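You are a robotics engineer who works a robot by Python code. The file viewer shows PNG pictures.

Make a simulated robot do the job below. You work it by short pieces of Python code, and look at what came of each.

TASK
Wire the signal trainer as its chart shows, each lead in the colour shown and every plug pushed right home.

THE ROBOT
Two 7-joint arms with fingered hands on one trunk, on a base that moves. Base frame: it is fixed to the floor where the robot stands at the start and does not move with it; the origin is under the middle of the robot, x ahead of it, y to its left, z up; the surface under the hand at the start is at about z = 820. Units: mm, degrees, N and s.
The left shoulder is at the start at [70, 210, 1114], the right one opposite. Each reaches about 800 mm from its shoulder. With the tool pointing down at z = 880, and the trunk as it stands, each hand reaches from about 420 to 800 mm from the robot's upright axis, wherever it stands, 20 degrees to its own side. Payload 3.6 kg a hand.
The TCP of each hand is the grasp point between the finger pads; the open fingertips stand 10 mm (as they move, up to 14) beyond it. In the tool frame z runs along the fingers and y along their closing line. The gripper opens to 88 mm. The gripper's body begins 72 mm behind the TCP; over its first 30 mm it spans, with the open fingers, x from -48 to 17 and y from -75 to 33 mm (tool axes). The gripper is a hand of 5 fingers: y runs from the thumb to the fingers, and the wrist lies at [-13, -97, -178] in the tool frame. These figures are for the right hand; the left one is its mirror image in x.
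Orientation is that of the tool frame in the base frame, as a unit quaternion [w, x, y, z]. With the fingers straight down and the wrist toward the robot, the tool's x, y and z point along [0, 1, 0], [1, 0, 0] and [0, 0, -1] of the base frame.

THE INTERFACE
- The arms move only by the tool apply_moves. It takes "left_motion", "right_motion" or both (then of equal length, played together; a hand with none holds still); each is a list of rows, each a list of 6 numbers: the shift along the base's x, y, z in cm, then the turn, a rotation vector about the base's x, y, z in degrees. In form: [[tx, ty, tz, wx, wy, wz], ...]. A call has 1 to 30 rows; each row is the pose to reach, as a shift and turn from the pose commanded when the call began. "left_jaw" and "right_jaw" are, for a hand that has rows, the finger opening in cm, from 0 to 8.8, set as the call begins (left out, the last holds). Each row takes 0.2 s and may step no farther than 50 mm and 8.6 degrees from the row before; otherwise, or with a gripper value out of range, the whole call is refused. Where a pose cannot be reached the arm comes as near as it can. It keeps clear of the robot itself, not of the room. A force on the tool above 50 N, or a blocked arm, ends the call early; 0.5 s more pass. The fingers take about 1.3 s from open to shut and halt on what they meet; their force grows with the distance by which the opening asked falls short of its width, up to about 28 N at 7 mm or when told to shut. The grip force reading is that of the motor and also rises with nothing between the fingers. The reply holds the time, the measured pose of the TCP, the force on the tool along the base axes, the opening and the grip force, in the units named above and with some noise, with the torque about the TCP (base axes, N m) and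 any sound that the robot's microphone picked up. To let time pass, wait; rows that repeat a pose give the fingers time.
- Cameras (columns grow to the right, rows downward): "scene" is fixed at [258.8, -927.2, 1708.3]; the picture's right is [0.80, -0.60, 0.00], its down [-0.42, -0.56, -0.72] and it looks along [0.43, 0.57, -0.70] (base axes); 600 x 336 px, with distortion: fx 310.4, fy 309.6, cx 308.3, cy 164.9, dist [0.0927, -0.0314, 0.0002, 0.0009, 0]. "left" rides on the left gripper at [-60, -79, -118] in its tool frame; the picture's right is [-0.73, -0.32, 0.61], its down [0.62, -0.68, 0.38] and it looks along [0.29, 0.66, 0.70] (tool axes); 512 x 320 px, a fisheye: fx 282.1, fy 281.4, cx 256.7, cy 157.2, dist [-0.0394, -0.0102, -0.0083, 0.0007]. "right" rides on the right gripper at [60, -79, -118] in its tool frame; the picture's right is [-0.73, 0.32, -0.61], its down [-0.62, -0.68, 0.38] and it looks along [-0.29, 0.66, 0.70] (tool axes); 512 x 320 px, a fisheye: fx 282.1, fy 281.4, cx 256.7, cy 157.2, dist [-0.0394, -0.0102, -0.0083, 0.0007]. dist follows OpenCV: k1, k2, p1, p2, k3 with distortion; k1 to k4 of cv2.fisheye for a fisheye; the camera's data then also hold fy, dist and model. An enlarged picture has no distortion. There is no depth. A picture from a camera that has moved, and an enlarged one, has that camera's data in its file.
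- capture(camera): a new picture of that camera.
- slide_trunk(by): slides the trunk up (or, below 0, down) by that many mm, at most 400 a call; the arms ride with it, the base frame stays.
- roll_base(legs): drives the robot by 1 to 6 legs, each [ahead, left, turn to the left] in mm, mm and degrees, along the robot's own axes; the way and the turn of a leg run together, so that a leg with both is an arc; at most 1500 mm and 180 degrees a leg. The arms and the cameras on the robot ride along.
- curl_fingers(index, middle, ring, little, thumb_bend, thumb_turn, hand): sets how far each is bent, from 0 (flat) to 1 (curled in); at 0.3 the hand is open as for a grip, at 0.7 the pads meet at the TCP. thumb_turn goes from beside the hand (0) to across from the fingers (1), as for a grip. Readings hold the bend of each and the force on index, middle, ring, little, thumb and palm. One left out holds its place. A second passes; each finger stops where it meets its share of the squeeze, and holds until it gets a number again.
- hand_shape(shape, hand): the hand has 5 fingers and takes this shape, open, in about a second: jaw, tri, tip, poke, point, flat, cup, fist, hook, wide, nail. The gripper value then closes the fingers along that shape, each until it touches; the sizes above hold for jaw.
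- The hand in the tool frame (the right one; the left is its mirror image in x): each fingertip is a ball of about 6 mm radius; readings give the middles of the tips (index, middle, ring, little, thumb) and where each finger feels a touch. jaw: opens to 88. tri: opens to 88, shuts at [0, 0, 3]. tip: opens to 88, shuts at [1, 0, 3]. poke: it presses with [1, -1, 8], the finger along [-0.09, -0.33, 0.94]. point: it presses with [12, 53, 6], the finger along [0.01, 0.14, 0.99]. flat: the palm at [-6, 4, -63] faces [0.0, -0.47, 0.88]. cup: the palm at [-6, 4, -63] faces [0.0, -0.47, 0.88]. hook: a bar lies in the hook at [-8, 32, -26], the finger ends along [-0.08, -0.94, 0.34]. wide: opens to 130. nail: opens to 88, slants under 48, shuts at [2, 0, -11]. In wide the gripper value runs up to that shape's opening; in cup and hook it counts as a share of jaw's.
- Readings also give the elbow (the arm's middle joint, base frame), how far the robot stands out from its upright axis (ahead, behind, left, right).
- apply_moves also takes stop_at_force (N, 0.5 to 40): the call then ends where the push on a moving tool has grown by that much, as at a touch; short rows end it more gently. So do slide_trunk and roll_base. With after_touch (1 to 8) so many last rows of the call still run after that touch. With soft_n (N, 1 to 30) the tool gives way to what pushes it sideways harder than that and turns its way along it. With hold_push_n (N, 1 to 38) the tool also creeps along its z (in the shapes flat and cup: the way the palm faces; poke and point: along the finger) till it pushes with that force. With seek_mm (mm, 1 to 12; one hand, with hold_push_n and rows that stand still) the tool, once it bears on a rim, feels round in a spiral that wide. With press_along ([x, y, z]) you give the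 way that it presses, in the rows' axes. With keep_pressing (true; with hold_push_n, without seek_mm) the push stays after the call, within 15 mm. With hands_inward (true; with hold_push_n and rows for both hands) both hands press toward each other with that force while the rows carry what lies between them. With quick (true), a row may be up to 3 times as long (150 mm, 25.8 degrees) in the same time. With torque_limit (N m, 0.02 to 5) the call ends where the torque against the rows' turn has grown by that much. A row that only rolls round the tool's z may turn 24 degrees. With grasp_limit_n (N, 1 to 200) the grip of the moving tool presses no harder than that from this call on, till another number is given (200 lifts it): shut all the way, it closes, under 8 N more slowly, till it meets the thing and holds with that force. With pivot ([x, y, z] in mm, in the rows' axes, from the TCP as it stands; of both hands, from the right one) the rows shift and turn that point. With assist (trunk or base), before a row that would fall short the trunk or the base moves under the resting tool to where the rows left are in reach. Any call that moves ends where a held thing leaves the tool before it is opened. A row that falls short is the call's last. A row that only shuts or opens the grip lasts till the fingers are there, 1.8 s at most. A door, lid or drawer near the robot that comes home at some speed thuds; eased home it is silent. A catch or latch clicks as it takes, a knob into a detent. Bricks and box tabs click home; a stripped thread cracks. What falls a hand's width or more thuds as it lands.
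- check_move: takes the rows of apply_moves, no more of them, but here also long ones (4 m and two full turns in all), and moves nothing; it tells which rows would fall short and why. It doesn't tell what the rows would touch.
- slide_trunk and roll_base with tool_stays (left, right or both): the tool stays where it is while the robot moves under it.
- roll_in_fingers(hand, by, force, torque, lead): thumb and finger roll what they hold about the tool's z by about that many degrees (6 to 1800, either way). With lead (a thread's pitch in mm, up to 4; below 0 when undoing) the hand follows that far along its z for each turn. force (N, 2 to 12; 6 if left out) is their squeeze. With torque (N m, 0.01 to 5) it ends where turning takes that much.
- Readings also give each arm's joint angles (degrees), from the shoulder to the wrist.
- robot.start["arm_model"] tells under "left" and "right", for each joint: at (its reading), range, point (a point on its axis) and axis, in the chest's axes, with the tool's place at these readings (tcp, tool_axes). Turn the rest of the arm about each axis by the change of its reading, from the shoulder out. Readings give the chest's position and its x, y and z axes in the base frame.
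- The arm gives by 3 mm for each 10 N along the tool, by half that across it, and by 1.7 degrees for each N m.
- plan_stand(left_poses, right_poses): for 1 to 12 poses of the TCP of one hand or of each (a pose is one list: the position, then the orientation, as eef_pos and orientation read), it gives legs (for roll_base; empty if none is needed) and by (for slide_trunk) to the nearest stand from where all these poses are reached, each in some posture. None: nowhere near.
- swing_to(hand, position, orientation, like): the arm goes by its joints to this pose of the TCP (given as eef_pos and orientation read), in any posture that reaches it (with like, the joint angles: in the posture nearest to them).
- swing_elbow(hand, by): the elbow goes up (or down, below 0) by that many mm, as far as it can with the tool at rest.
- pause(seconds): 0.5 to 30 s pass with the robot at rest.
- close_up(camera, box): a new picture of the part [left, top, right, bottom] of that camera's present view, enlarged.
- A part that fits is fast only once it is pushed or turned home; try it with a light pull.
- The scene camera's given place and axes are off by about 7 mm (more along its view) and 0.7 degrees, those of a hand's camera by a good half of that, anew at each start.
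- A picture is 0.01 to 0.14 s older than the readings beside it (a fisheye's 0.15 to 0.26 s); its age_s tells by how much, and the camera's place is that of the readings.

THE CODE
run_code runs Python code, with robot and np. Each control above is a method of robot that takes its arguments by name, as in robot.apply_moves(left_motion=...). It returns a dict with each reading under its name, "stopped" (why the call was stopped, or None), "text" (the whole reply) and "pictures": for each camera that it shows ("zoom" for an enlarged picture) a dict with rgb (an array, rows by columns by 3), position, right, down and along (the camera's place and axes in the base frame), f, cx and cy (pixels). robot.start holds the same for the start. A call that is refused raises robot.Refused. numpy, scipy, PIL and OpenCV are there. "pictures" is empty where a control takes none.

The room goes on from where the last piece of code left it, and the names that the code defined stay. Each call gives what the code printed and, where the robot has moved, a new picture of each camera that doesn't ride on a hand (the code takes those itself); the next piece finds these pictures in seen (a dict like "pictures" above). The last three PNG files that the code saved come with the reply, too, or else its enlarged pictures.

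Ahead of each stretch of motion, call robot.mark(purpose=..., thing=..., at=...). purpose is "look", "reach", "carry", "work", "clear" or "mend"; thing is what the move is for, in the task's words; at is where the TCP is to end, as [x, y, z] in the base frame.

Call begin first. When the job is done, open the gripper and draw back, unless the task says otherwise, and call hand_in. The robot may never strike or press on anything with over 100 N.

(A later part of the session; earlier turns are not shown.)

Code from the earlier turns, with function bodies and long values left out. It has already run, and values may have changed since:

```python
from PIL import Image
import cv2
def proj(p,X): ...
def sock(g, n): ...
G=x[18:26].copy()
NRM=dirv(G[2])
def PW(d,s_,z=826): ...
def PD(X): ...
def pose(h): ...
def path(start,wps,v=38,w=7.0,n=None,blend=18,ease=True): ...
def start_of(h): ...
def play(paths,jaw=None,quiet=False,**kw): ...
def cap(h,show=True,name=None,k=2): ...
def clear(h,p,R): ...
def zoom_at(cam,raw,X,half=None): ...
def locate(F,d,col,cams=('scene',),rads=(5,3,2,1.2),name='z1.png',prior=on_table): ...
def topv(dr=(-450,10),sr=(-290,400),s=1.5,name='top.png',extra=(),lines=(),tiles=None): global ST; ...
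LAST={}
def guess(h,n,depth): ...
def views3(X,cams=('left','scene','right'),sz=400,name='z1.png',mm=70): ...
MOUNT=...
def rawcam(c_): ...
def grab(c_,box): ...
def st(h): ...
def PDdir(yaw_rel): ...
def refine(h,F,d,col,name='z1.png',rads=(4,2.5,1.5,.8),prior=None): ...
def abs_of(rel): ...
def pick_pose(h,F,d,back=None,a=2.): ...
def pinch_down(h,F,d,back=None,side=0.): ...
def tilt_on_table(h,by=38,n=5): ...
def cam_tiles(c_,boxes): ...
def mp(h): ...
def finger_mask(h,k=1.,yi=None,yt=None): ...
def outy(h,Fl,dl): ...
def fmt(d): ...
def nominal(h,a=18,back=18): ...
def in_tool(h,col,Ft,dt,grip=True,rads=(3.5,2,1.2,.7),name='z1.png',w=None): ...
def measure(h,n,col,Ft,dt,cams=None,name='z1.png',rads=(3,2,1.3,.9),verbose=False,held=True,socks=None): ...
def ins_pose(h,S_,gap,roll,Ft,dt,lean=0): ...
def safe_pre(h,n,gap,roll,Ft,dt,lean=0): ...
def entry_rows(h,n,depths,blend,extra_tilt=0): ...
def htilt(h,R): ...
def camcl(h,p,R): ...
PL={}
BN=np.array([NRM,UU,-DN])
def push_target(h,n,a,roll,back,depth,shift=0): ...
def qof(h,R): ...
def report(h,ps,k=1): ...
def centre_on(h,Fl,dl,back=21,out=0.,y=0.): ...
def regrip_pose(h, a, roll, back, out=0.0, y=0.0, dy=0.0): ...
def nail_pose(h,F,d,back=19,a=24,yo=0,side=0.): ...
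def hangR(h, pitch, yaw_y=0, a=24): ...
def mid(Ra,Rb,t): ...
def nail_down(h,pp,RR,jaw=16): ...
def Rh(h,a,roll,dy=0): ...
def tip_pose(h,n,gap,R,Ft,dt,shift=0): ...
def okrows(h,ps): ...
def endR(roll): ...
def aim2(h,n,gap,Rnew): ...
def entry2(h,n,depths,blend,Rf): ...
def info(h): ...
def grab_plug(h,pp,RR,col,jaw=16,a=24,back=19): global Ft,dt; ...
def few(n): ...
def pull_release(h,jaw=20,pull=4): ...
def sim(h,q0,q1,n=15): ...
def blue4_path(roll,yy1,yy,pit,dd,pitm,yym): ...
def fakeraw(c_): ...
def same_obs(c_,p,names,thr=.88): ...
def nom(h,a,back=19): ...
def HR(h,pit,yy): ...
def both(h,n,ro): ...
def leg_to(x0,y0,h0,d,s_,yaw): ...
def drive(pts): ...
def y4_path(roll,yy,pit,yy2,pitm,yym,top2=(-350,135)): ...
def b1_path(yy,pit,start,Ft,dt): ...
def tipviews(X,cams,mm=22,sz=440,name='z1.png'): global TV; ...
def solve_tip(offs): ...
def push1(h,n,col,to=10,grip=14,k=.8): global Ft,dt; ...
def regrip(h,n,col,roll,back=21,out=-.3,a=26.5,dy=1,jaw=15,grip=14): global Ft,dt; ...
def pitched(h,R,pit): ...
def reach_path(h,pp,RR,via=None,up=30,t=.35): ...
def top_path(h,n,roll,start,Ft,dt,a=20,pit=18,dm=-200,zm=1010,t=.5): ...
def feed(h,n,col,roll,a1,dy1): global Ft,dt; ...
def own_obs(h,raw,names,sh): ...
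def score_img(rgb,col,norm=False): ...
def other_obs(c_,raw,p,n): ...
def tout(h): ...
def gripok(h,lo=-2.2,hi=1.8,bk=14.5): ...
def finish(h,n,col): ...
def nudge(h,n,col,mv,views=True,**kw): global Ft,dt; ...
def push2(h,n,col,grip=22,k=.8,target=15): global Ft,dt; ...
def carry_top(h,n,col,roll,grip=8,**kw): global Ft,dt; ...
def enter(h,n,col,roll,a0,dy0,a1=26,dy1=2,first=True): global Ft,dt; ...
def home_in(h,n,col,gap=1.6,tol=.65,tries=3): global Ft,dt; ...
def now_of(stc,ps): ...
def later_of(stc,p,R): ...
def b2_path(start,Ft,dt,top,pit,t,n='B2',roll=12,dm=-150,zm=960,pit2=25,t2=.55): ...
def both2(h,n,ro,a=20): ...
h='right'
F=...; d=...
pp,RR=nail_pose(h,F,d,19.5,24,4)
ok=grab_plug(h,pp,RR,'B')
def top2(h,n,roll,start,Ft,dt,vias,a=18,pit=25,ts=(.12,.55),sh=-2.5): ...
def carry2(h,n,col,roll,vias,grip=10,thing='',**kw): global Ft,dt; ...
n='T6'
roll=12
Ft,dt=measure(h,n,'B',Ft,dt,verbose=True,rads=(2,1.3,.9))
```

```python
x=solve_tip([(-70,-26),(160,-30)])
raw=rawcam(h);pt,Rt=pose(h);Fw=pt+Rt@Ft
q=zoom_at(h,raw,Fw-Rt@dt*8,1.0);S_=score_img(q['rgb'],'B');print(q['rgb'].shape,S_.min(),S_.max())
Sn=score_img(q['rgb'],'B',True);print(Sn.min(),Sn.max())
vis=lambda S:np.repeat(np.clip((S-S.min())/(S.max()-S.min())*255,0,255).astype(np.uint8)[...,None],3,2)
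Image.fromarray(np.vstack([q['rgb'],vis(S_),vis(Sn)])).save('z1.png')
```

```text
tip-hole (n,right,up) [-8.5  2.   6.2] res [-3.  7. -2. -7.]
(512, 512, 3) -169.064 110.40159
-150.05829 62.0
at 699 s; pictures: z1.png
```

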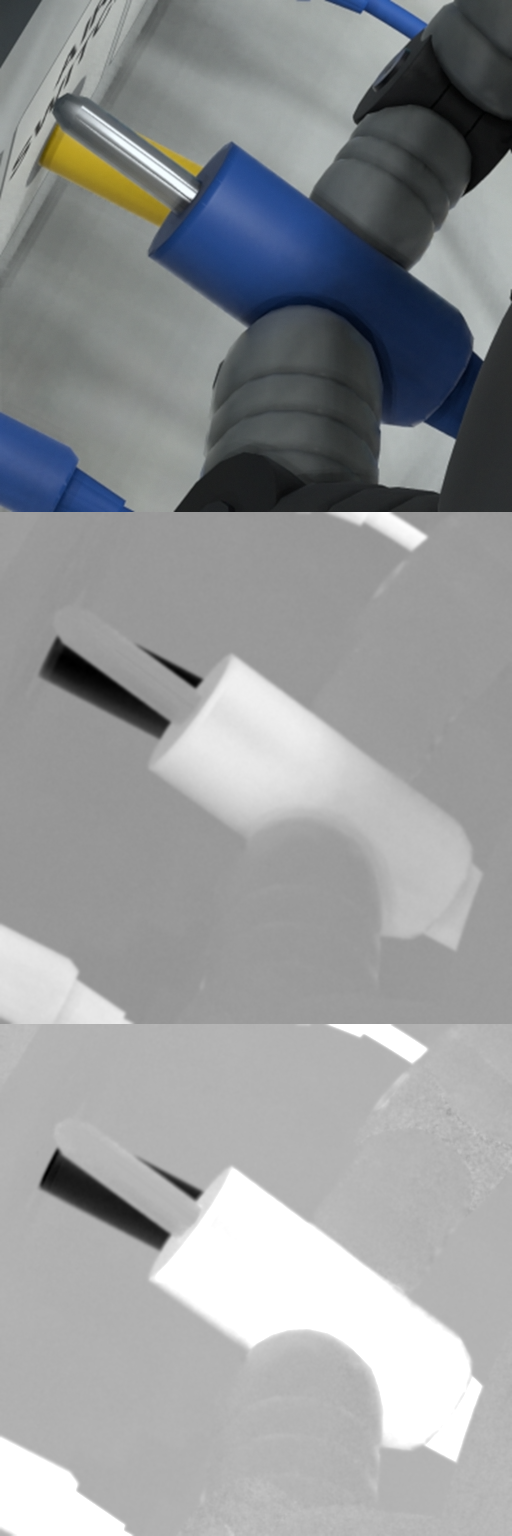

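```python
_score0=score_img
def score_img(rgb,col,norm=False):
    if col=='B': return np.clip(_score0(rgb,col,True),0,38)*2.5
    return _score0(rgb,col,norm)
Ft,dt=in_tool(h,'B',*nom(h,7,18),rads=(4,3,2,1.2,.7),name='z2.png')
Ft,dt=in_tool(h,'B',Ft,dt,rads=(2,1.2,.7),name='z2.png')
Ft,dt=measure(h,n,'B',Ft,dt,verbose=True,rads=(2,1.3,.9));info(h);print(tout(h))
```

```text
hand cam: tilt 9.9 back 18.3 out 1.2 y -0.5 dy 4.1 {'n': [23], 'inl': 22, 'med': 0.29}
hand cam: tilt 9.2 back 18.2 out 1.3 y -0.4 dy 3.8 {'n': [23], 'inl': 22, 'med': 0.18}
right T6 0.88(-0.0,-0.1) B6 0.85(0.0,0.2)
scene T6 0.96(-0.0,0.0) T8 0.96(-0.0,-0.1)
left   
T6 tip(n,right,up) [-9.7  3.2  5.3] sd 1.7 dir 5.6 9.4 | tilt 8.6 back 18.2 out 1.4 y -0.3 dy 3.3 | shift [-4.3  0.9 -0.4] [23, 3, 32] [2, 2, 0] med 0.29
hand tilt/dy [19.  -0.1] cam 21 q [52.6, 68.0, -58.6, 76.5, 47.8, -79.5, 125.2]
-0.24530875296298285
at 699 s; pictures: z2.png, z1.png
```

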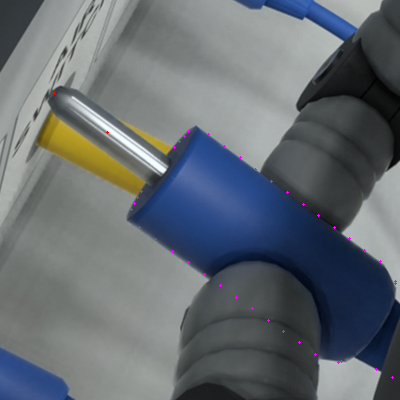

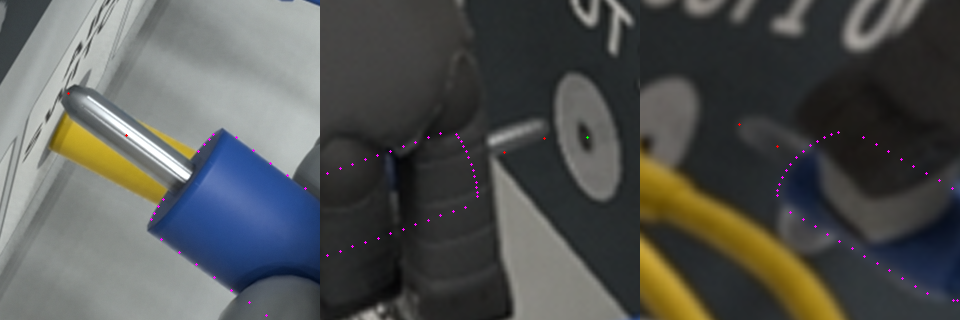

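```python
def set_tip(x):
    e=np.array(LAST['err']);dv=BN.T@(np.array(x,float)-e);LAST['F']=LAST['F']+dv;LAST['shift']=LAST['shift']+dv;LAST['err']=np.array(x,float)
set_tip([-8.7,2.2,6.0])
robot.mark(purpose='work',thing='push the blue plug into OUT1',at=[float(v) for v in tip_pose(h,n,-13.5,Rh(h,18,12,1),Ft,dt)[0]])
tg=aim2(h,n,3,Rh(h,13,roll,3));print(clear(h,*tg));r=play({h:path(start_of(h),[tg],v=5,w=3,n=4)+[tg]},quiet=True);st(h)
Ft,dt=measure(h,n,'B',Ft,dt,verbose=True,name='z2.png');tipviews(sock(G,n)-NRM*3,('scene','left'),mm=26);print([np.round(J,1) for J in TV])
```

```text
(159, 22)
t 701.0 F(n,q,y) [ 0.4 -0.6  0.6] ff [4.3, 4.3] grip 5.3 [[2.9, 7.9, -10.2], [2.0, -12.4, -10.9]] [[3.0, 2.9, -10.0], [2.6, -6.6, -10.8]] [] 
right too flat
scene T6 0.95(0.1,0.1) T8 0.96(0.1,-0.0)
left   
T6 tip(n,right,up) [-3.5 -1.3  1.4] sd 1.1 dir -1.2 8.1 | tilt 5.5 back 17.5 out 2.1 y -0.3 dy 0.2 | shift [-3.4 -0.2  0.2] [22, 2, 24] [0, 2, 0] med 0.49
[array([[ 14.8,   8.3,   1.4],
       [ -4.3,   9.7, -13.3]]), array([[-16.1,   9.8,   9.8],
       [ -5.5,   1.9, -16.5]])]
at 701 s; pictures: scene, z2.png, z1.png
```

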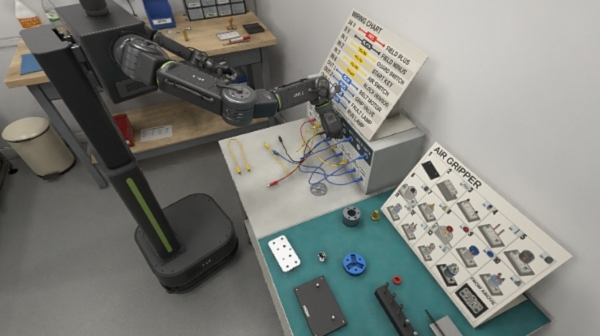

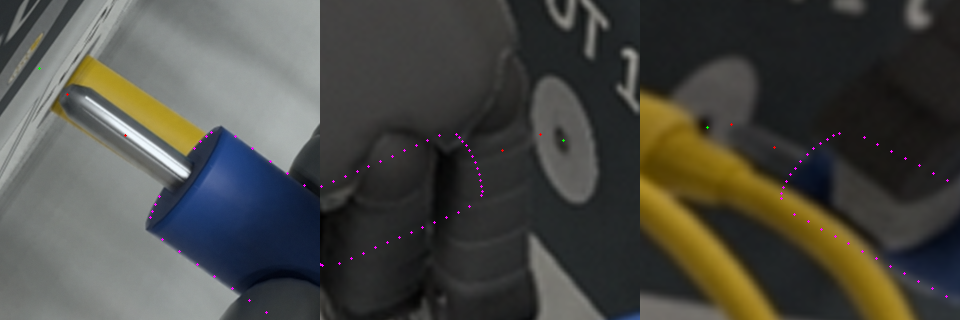

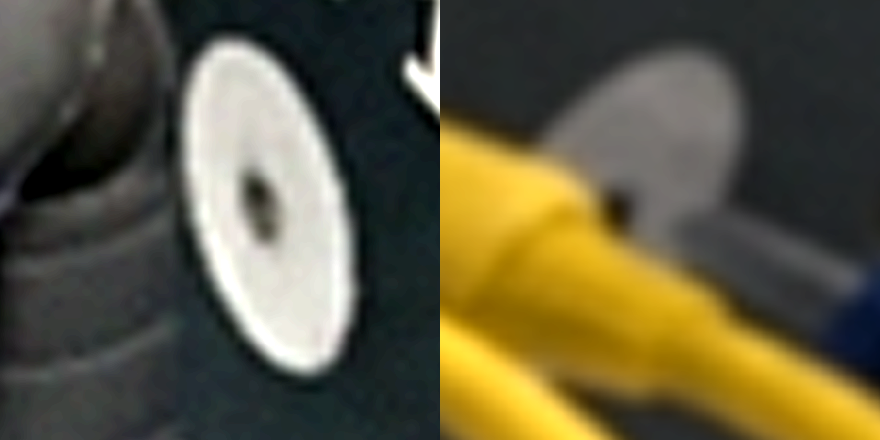

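```python
tipviews(sock(G,n)-NRM*2,('right','left'),mm=30,sz=600);print([np.round(J,1) for J in TV])
```

```text
[array([[-16.9,  10.5,   4.1],
       [-11. , -15.2,  -6.8]]), array([[-19. ,  11.6,  11.6],
       [ -6.5,   2.2, -19.5]])]
at 701 s; pictures: z1.png
```

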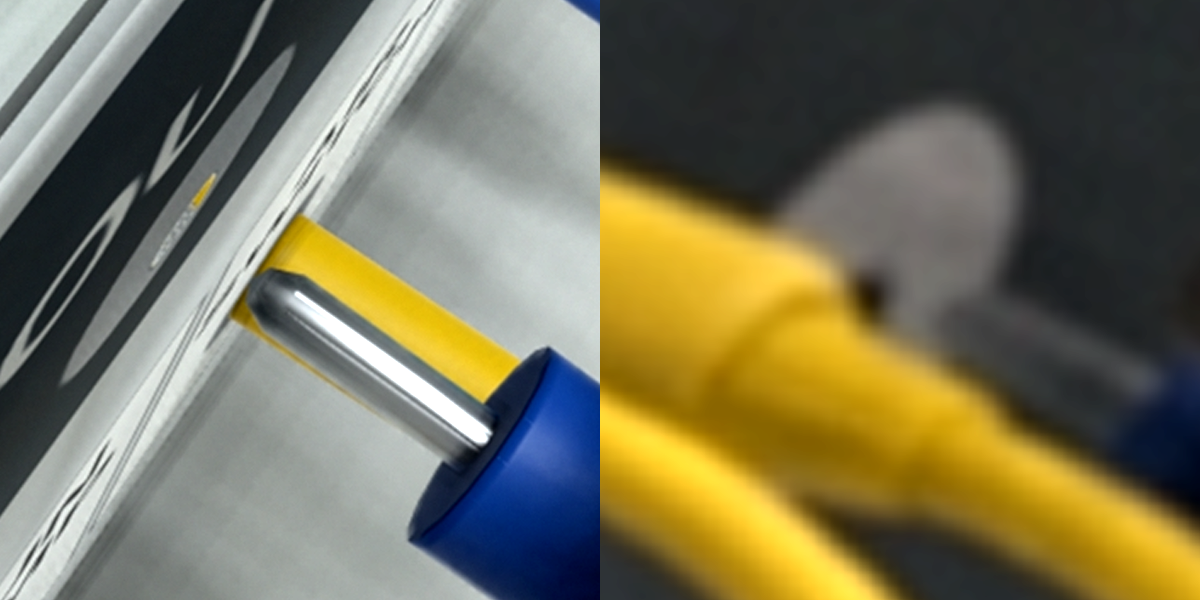

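```python
x=solve_tip([(75,61),(70,18)])
set_tip(x)
r=play({h:entry2(h,n,[-3,-1.5,-1.5],[0,0,0],pose(h)[1])},quiet=True)
Ft,dt=measure(h,n,'B',Ft,dt,name=None);tipviews(sock(G,n)-NRM*2,('right','left'),mm=30,sz=600)
```

```text
tip-hole (n,right,up) [-4.4 -0.9  0.3] res [-9. -0.  7.  2.]
T6 tip(n,right,up) [-1.4 -1.7  0.7] sd 1.1 dir -0.6 8.6 | tilt 4.8 back 17.6 out 2.2 y -0.4 dy 0.8 | shift [-4.4  0.1 -0.8] [22, 2, 23] [0, 2, 0] med 0.49
at 703 s; pictures: scene, z1.png
```

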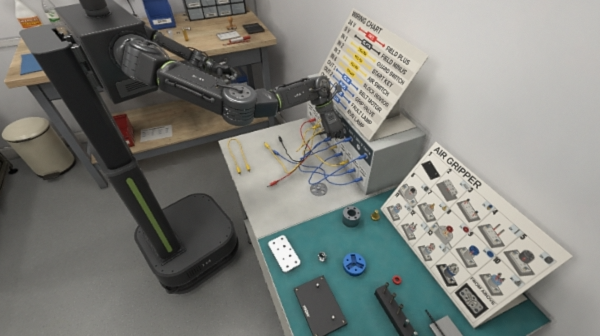

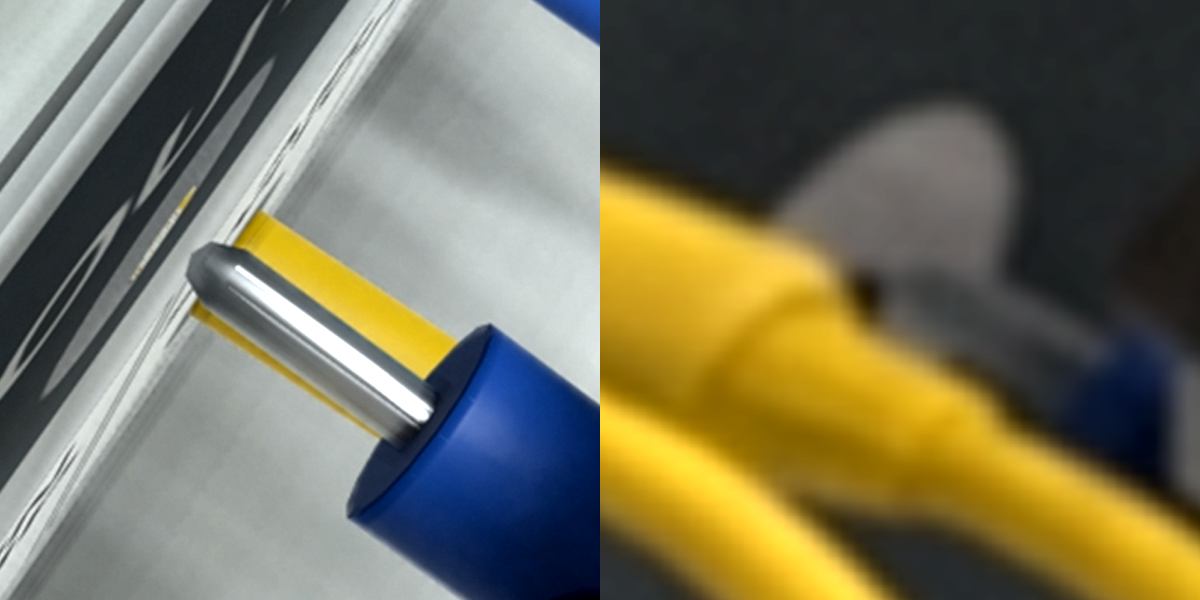

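```python
x=solve_tip([(36,23),(20,-2)]);set_tip(x)
r=play({h:entry2(h,n,[-.9,.4,1.6,2.7,3.6,4.4],[0,0,0,.35,.75,1.0],Rh(h,18,roll,2))},stop_at_force=2.5,quiet=True);st(h)
Ft,dt=guess(h,n,3.2);Ft,dt=measure(h,n,'B',Ft,dt,name='z2.png');tipviews(sock(G,n)-NRM*2,('right','left'),mm=30,sz=500);gripok(h)
```

```text
tip-hole (n,right,up) [-1.6 -0.5  0.4] res [-12.  -0.  10.   3.]
t 704.8 F(n,q,y) [-1.1  1.  -1. ] ff [4.5, 4.6] grip 4.6 [[2.9, 7.9, -10.2], [3.5, -11.7, -10.8]] [[3.1, 4.4, -10.2], [1.7, -7.2, -10.9]] [] 
T6 tip(n,right,up) [ 1.8 -1.1  3.1] sd 1.9 dir -3.4 3.5 | tilt 15.2 back 17.1 out 1.8 y -0.3 dy -2.3 | shift [-4.4  0.8  0.5] [20, 2, 32] [1, 2, 0] med 0.63
out by touch 0.1, blended 0.7
at 705 s; pictures: scene, z2.png, z1.png
```

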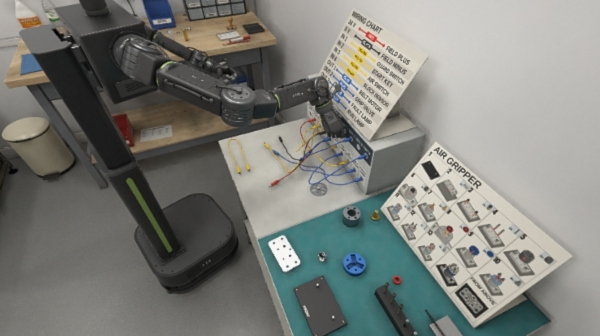

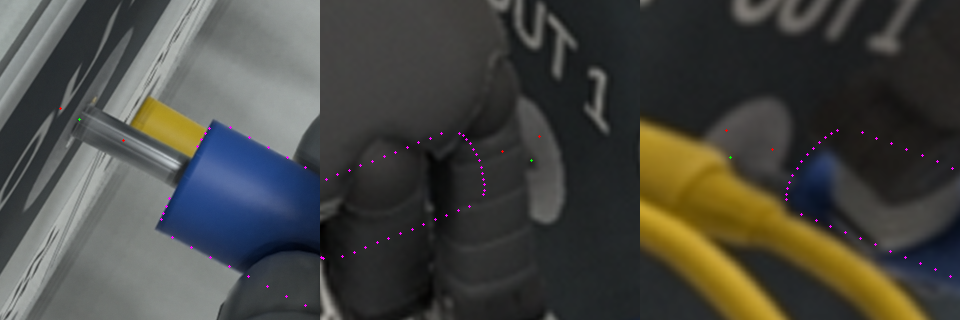

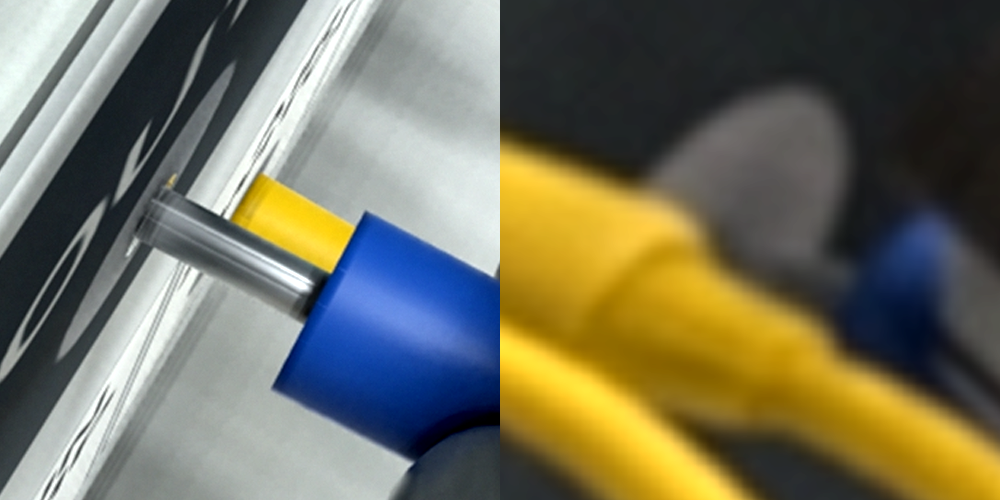

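```python
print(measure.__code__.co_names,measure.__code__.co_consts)
Ft,dt=guess(h,n,3)
Ft,dt=in_tool(h,'B',Ft,dt,rads=(3,2,1.2,.7),name='z2.png')
Ft,dt=measure(h,n,'B',Ft,dt,cams=('right',),inhole=True,verbose=True);gripok(h)
```

```text
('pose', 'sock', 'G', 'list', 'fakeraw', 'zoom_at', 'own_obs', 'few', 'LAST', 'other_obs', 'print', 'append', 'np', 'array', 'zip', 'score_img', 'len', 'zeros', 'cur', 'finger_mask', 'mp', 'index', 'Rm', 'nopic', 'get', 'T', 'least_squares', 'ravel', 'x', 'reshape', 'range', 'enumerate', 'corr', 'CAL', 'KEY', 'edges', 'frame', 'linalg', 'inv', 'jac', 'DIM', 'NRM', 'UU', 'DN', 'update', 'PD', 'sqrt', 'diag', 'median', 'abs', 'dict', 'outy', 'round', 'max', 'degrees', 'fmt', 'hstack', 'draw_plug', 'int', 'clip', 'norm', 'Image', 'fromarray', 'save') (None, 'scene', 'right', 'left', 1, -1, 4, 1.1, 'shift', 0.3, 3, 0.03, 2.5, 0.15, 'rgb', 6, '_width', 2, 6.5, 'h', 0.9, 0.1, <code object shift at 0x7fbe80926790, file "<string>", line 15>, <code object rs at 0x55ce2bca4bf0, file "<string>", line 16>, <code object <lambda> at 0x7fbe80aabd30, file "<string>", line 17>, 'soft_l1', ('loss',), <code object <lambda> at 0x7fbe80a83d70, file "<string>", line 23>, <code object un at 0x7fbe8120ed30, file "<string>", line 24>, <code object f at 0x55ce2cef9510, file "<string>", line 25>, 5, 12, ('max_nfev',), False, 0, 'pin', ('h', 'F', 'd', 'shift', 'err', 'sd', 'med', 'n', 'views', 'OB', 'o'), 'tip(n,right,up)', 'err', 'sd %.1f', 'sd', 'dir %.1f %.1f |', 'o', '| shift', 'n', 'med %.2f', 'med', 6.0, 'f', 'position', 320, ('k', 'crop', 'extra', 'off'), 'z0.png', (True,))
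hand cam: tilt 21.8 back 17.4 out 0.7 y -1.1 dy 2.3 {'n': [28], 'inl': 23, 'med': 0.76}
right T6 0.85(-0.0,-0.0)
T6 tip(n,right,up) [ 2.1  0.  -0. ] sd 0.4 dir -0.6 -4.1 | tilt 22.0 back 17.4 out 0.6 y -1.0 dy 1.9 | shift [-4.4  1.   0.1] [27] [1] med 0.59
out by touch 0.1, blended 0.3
at 705 s; pictures: z2.png, z1.png
```

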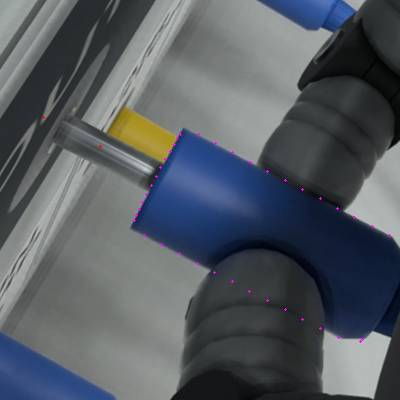

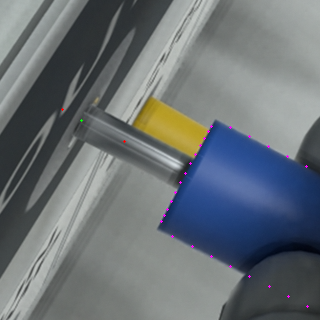

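```python
BNORM=False
def score_img(rgb,col,norm=False):
    if col=='B' and BNORM: return np.clip(_score0(rgb,col,True),0,38)*2.5
    return _score0(rgb,col,norm)
_measure0=measure;CAMS=None
def measure(h,n,col,Ft,dt,cams=None,**kw): return _measure0(h,n,col,Ft,dt,cams=cams or CAMS,**kw)
CAMS=('right',)
Ft,dt=measure(h,n,'B',Ft,dt,inhole=True)
if abs(LAST['d'][2])<.09 and gripok(h):
    push1(h,n,'B',10.5,14,.8);gripok(h);info(h)
```

```text
T6 tip(n,right,up) [ 2.  0. -0.] sd 0.4 dir -0.6 -3.3 | tilt 21.2 back 17.5 out 2.5 y 0.1 dy 1.8 | shift [-4.5  0.2  1.7] [27] [1] med 0.34
out by touch 0.1, blended 0.9 
t 706.7 F(n,q,y) [-4.6  0.6  1.2] ff [13.6, 12.5] grip 14.0 [[2.9, 7.9, -10.2], [1.4, -10.0, -12.6]] [[3.4, 5.6, -9.6], [1.4, -5.6, -12.2]] [] 
T6 tip(n,right,up) [ 7.5 -0.3 -0.1] sd 0.9 dir -2.6 -1.1 | tilt 19.5 back 15.8 out 2.0 y 1.0 dy -0.6 | shift [-4.5 -0.6  1.6] [21] [0] med 0.49
out by touch -0.2, blended 0.5 
hand tilt/dy [17.9  1.8] cam 2 q [59.3, 64.7, -65.6, 69.2, 49.1, -76.8, 120.9]
at 707 s; pictures: scene, z1.png
```

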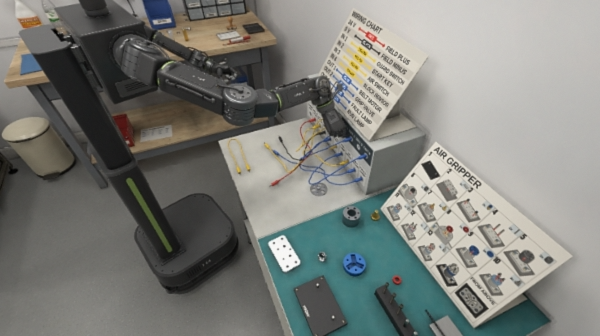

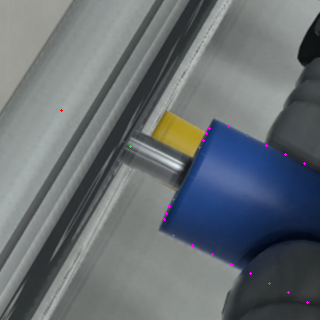

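```python
p0,R0=start_of(h);print(clear(h,pose(h)[0]+LAST['shift']+NRM*8,R0))
push2(h,n,'B');tipviews(sock(G,n)-NRM*4,('scene','left'),mm=45,name='z2.png')
```

```text
(162, 4)
t 708.6 F(n,q,y) [-14.7   1.7  -1.8] ff [19.6, 20.4] grip 22.0 [[2.9, 7.9, -10.2], [-1.0, -10.2, -13.3]] [[3.9, 5.4, -9.4], [-0.9, -6.5, -12.3]] ['heard: snap'] 
T6 tip(n,right,up) [15.  -0.5 -1.9] sd 9.9 dir -2.0 -8.0 | tilt 26.2 back 14.3 out 0.0 y 1.1 dy 1.4 | shift [-4.5 -0.3  1.5] [1] [0] med 0.00
hand tilt/dy [18.   1.8] cam -7 q [60.3, 62.2, -65.4, 64.7, 48.5, -76.2, 118.9]
at 709 s; pictures: scene, z1.png, z2.png
```

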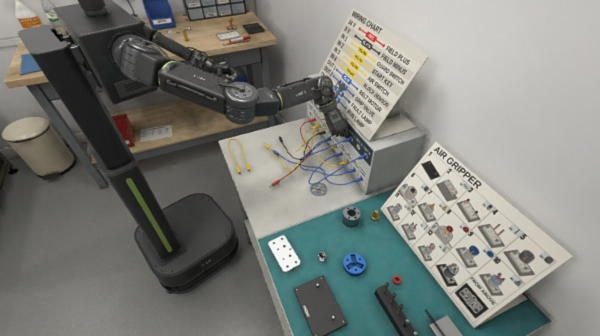

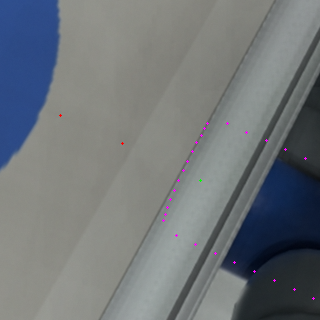

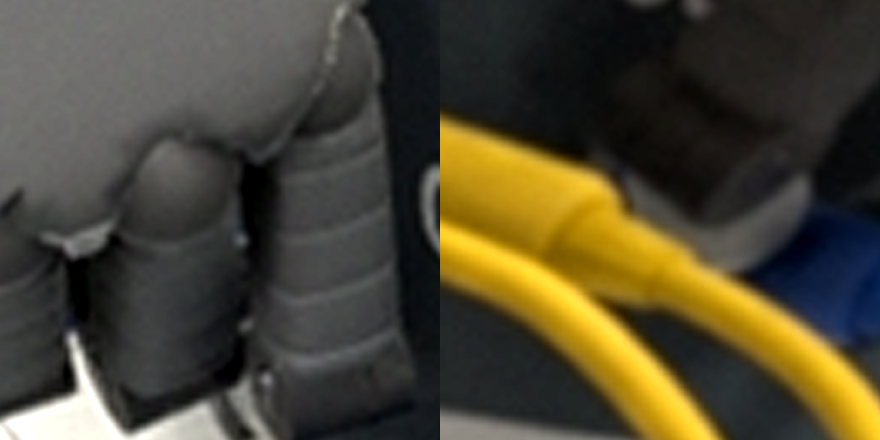

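```python
pull_release(h,16,4);CAMS=None
topv(dr=(-450,10),sr=(-290,300),s=1.6);cap('left')
```

```text
pull 2.8 N [15.0, 15.8]
at 712 s; pictures: scene, top.png, left.png
```

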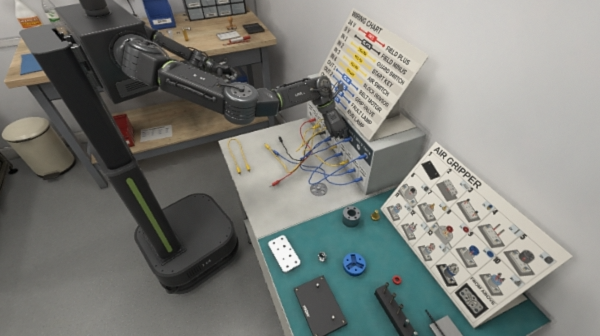

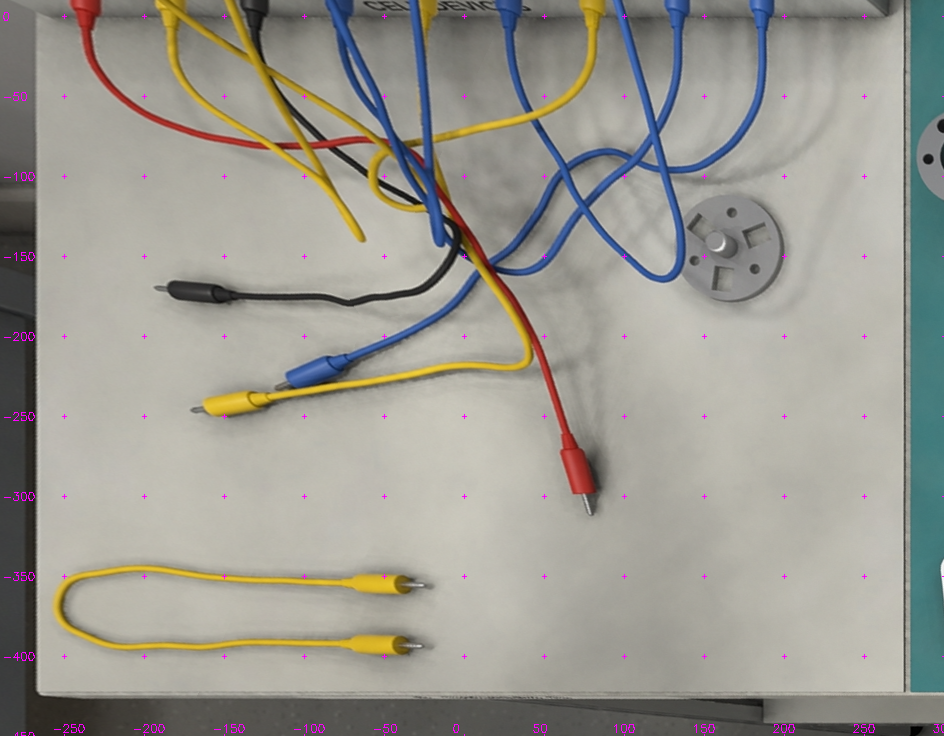

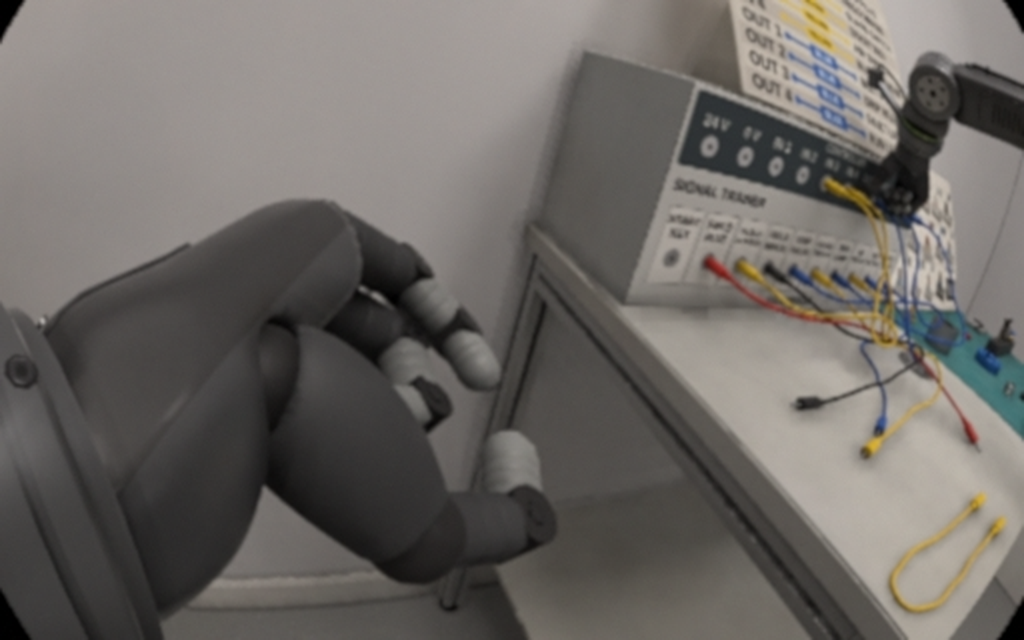

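```python
X=PW(-135,10,850)
ims=[]
for c_ in ('scene','left'):
    raw=rawcam(c_);uv=proj(raw,X)[0] if c_=='scene' else None
    if c_=='scene': p=grab('scene',[int(uv[0]-42),int(uv[1]-36),int(uv[0]+42),int(uv[1]+30)])
    else: p=grab('left',[395,110,495,210])
    im=p['rgb'];k=900/im.shape[1];Image.fromarray(cv2.resize(im,None,fx=k,fy=k,interpolation=cv2.INTER_CUBIC)).save(c_+'_z.png')
cap('right')
```

```text
at 712 s; pictures: scene_z.png, left_z.png, right.png
```

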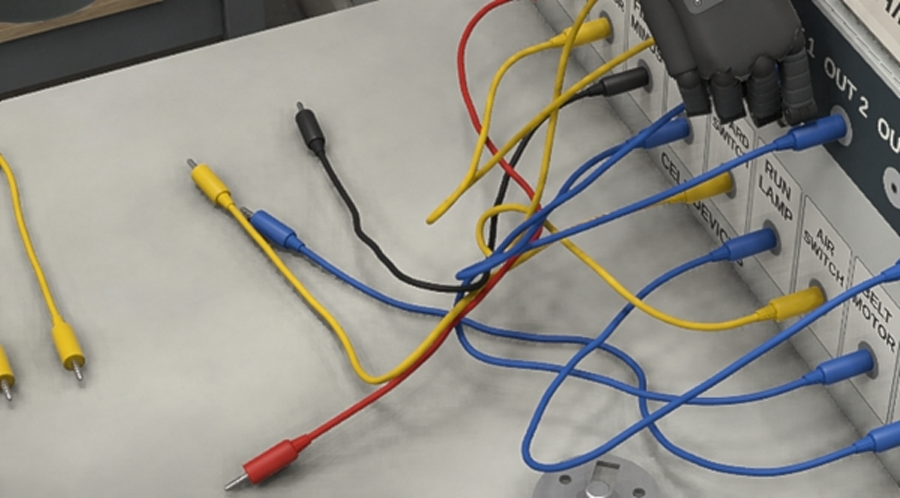

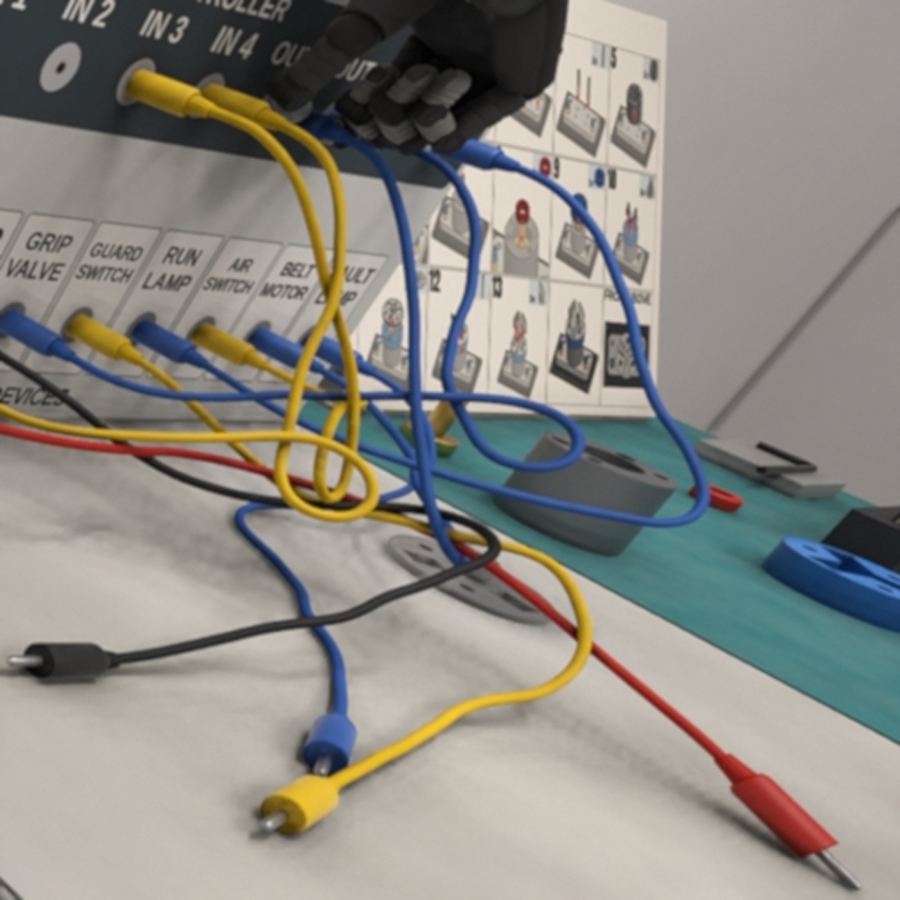

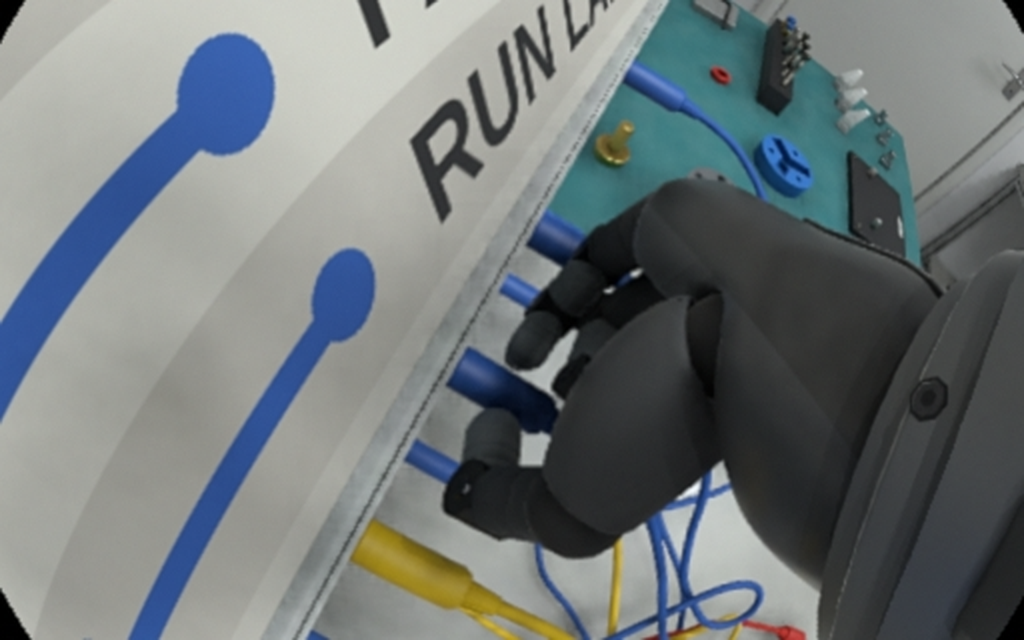

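```python
KTH=80
F,d=locate(PW(-170,-178),PDdir(86),'K',cams=('scene','left'));PL['black']=(F,d)
pp,RR=nail_pose(h,F,d,19.5,24,4)
def reach2(h,pp,RR,vias,ts,up=30):
    p0,R0=start_of(h);q0=qof(h,R0);a=p0-q0*up-NRM*12
    W=[(a,R0)]+[(PW(*v),mid(R0,RR,t)) for v,t in zip(vias,ts)]+[(pp+[0,0,80]-NRM*8,RR),(pp+[0,0,26],RR)]
    return path((p0,R0),W,w=8)
Fn,dn=nom(h,24,20)
for vias,ts in (([(-140,30,1020),(-195,-90,985)],(.15,.6)),([(-140,30,1020),(-195,-90,985)],(.3,.8))):
    ps=reach2(h,pp,RR,vias,ts);print(len(ps),okrows(h,ps))
    for roll in (50,):
      for v2 in ([(-175,-160,930),(-150,-165,1000)],):
        a_,pre=top2(h,'T1',roll,(pp+[0,0,21],RR),Fn,dn,v2,a=21,pit=15)
        print(len(a_),okrows(h,(ps[1::2]+[(pp,RR)]+a_+[(pre[0]+NRM*29,pre[1])])[-30:]),[clear(h,*p)[1] for p in a_[::2]])
```

```text
F [775.26  16.4  826.1 ] panel [-171.8  -175.91  826.1 ] yaw 73.4 pitch 0.1 {'n': [47, 42], 'inl': 74, 'med': 1.0}
17 ok
16 ok [135, 136, 132, 129, 122, 105, 87, 43]
16 ok
16 ok [135, 136, 132, 129, 122, 105, 87, 43]
at 712 s; pictures: scene, z1.png
```

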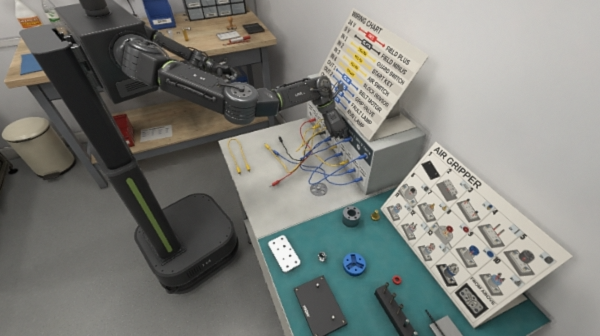

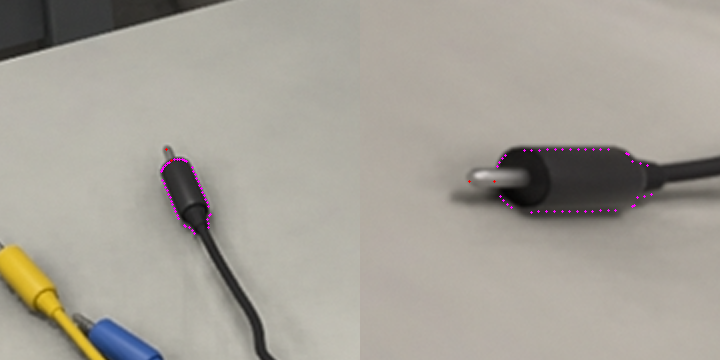

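```python
ps=reach2(h,pp,RR,[(-140,30,1020),(-195,-90,985)],(.2,.7));assert okrows(h,ps)=='ok'
robot.mark(purpose='reach',thing='free plug of the black lead',at=[float(v) for v in pp])
r=play({h:ps+[ps[-1]]},jaw={h:16})
F,d,i_=refine(h,F,d,'K');print(PD(F))
views3(sock(G,'T6')-NRM*10,cams=('scene',),sz=600,name='z2.png',mm=170)
```

```text
t 715.4 stopped=None
 right pos [770.7, 3.5, 842.8] F [-0.6, -0.5, 0.0] M [0.03, 0.02, 0.04] w 16.9 grip 0.1 q [38.7, 70.0, -82.1, 104.9, 7.6, -28.1, 110.4]
 >right joints allow a turn about the tool's z of: [170.0, -330.0]
moved by [-0.84  2.45  0.75] yaw 73.4 -> 73.3 pitch -1.9 {'n': [22], 'inl': 11, 'med': 1.95}
[-173.09 -178.15  826.85]
at 715 s; pictures: scene, z1.png, z2.png
```

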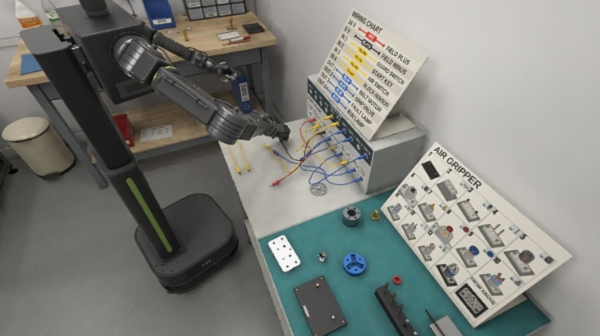

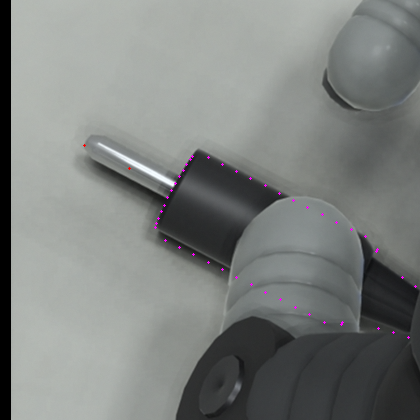

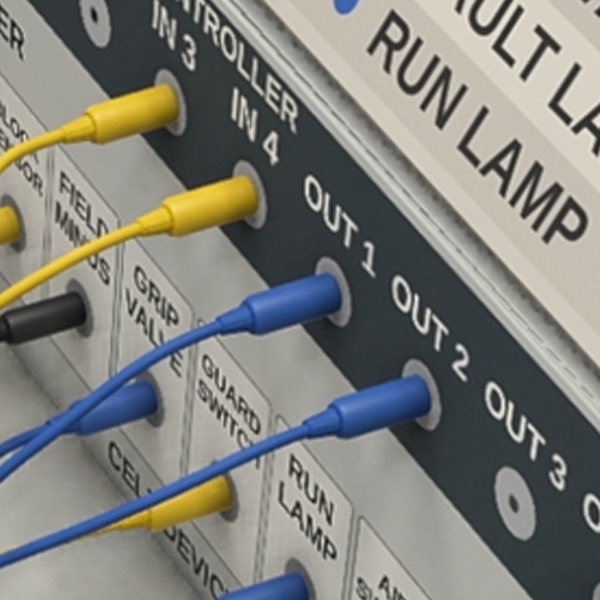

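```python
res_=[]
for KTH in (62,70):
    res_.append(refine(h,F,d,'K',rads=(2.5,1.5,.8),name='z%d.png'%(2 if KTH==62 else 3)))
F,d,i_=min(res_,key=lambda a:a[2]['med']);print(PD(F))
pp,RR=nail_pose(h,F,d,20,24,4);KTH=80
ok=grab_plug(h,pp,RR,'K');print(ok,tout(h))
```

```text
moved by [ 0.81 -0.05 -1.53] yaw 73.3 -> 73.5 pitch -1.4 {'n': [21], 'inl': 19, 'med': 0.47}
moved by [ 0.28 -0.02 -0.57] yaw 73.3 -> 73.3 pitch -1.7 {'n': [21], 'inl': 19, 'med': 0.42}
[-172.81 -178.19  826.28]
tips [6.4, 30.7, 30.9, 31.0, 8.4] [[-1.9, 10.8, -5.9], None, None, None, [-1.6, -10.0, -5.2]] True [0.2, -0.5, 1.2]
t 719.9 F(n,q,y) [ 0.1 -2.4  0.2] ff [4.8, 5.8] grip 4.6 [[2.1, 8.4, -10.9], [2.2, -11.8, -11.8]] [[1.3, 5.8, -9.8], [0.3, -8.3, -9.8]] [] 
tips [6.6, 7.5]
t 721.1 F(n,q,y) [ 0.3 -0.   0.3] ff [2.9, 2.9] grip 3.2 [[2.5, 7.5, -10.2], [1.9, -12.6, -12.2]] [[3.1, 4.6, -10.3], [1.6, -8.1, -11.7]] [] 
hand cam: tilt 28.5 back 22.2 out 4.8 y 1.2 dy -0.2 {'n': [31], 'inl': 28, 'med': 0.75}
True -0.29259900396361505
at 721 s; pictures: scene, z2.png, z3.png, z1.png
```

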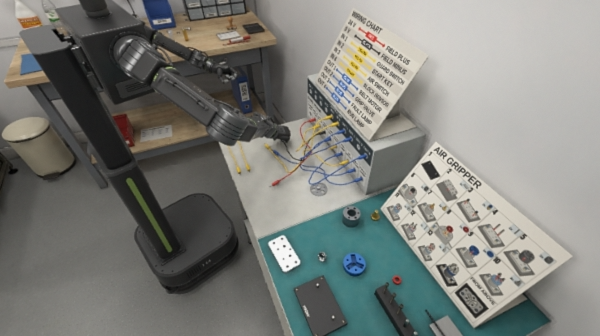

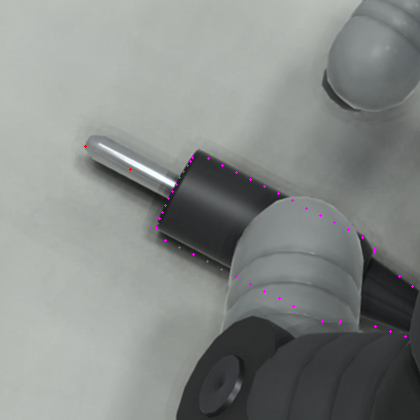

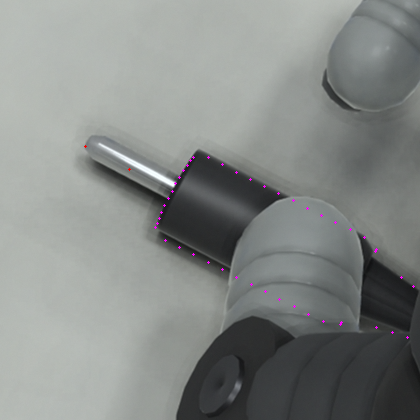

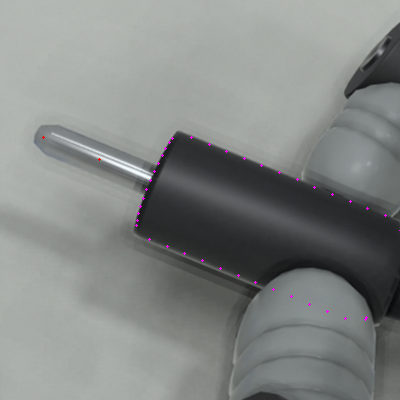

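```python
for KTH in (95,130,112):
    Ft,dt=in_tool(h,'K',*nom(h,27,21),rads=(3,2,1.2,.7))
```

```text
hand cam: tilt 28.0 back 22.0 out 3.8 y 0.5 dy -0.3 {'n': [31], 'inl': 28, 'med': 0.56}
hand cam: tilt 27.5 back 21.9 out 3.2 y 0.1 dy -0.5 {'n': [31], 'inl': 28, 'med': 0.48}
hand cam: tilt 27.7 back 21.9 out 3.5 y 0.3 dy -0.5 {'n': [31], 'inl': 28, 'med': 0.53}
at 721 s; pictures: z1.png
```

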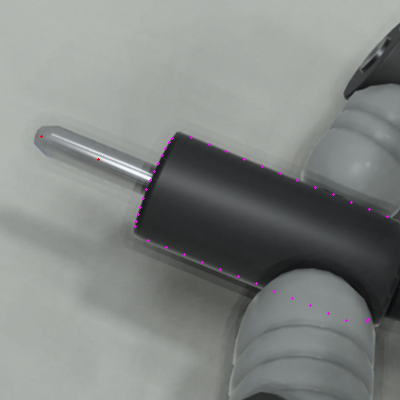

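```python
def fix_out(h,Ft,dt,out):
    c=MOUNT[h][0];best=min((abs(outy(h,c+(Ft-c)*k,dt)['out']-out),k) for k in np.linspace(.9,1.1,201));return c+(Ft-c)*best[1],dt
Ft,dt=fix_out(h,Ft,dt,.4);print(outy(h,Ft,dt));KTH=105
n='T1';roll=50
carry2(h,n,'K',roll,[(-178,-158,930),(-150,-165,1000)],grip=11,thing='black lead plug to 0V',a=23,pit=12)
```

```text
{'tilt': np.float64(27.73150791919739), 'back': np.float64(21.4487939802296), 'out': np.float64(0.3623694363405514), 'y': np.float64(-1.6199545794794732), 'dy': np.float64(-0.4617813016267464)}
16 ok 31
t 725.0 stopped=None
 right pos [907.5, -4.2, 981.1] F [-0.8, -0.3, 0.1] M [0.03, 0.01, 0.01] w 4.6 grip 4.9 q [56.7, 58.0, -63.1, 87.8, 68.0, -67.0, 150.0]
 >right_touch: [[2.8, 5.3, -9.8], -, -, -, [2.4, -6.9, -10.9]]
 >right joints allow a turn about the tool's z of: [80.0, -100.0]
t 725.0 F(n,q,y) [-0.7 -0.4  0.2] ff [6.6, 6.4] grip 4.9 [[2.4, 8.3, -8.7], [1.3, -10.7, -11.4]] [[2.8, 5.3, -9.8], [2.4, -6.9, -10.9]] [] 
hand cam: tilt 45.6 back 21.4 out -2.9 y -2.6 dy 3.5 {'n': [25], 'inl': 6, 'med': 3.7}
right T0 0.92(-0.0,0.0) T1 0.91(0.0,-0.1) T2 0.92(-0.0,0.0) B1 0.84(-0.0,0.0)
scene B0 0.97(0.1,-0.2) T0 0.96(-0.0,-0.1) T1 0.95(0.1,-0.1) T2 0.93(0.2,-0.2) T3 0.95(0.1,-0.2)
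left T0 0.96(0.5,-0.9) T1 0.95(0.8,-0.8)
T1 tip(n,right,up) [-9.2 -3.8 -0.2] sd 0.2 dir -7.4 3.9 | tilt 26.0 back 22.0 out 0.4 y -0.6 dy -8.0 | shift [-4.2  0.8 -1.7] [28, 22, 7] [4, 5, 2] med 0.53
hand tilt/dy [22.8 -0.2] cam 32 q [56.7, 58.0, -63.1, 87.8, 68.0, -67.0, 150.0]
at 725 s; pictures: scene, z1.png
```

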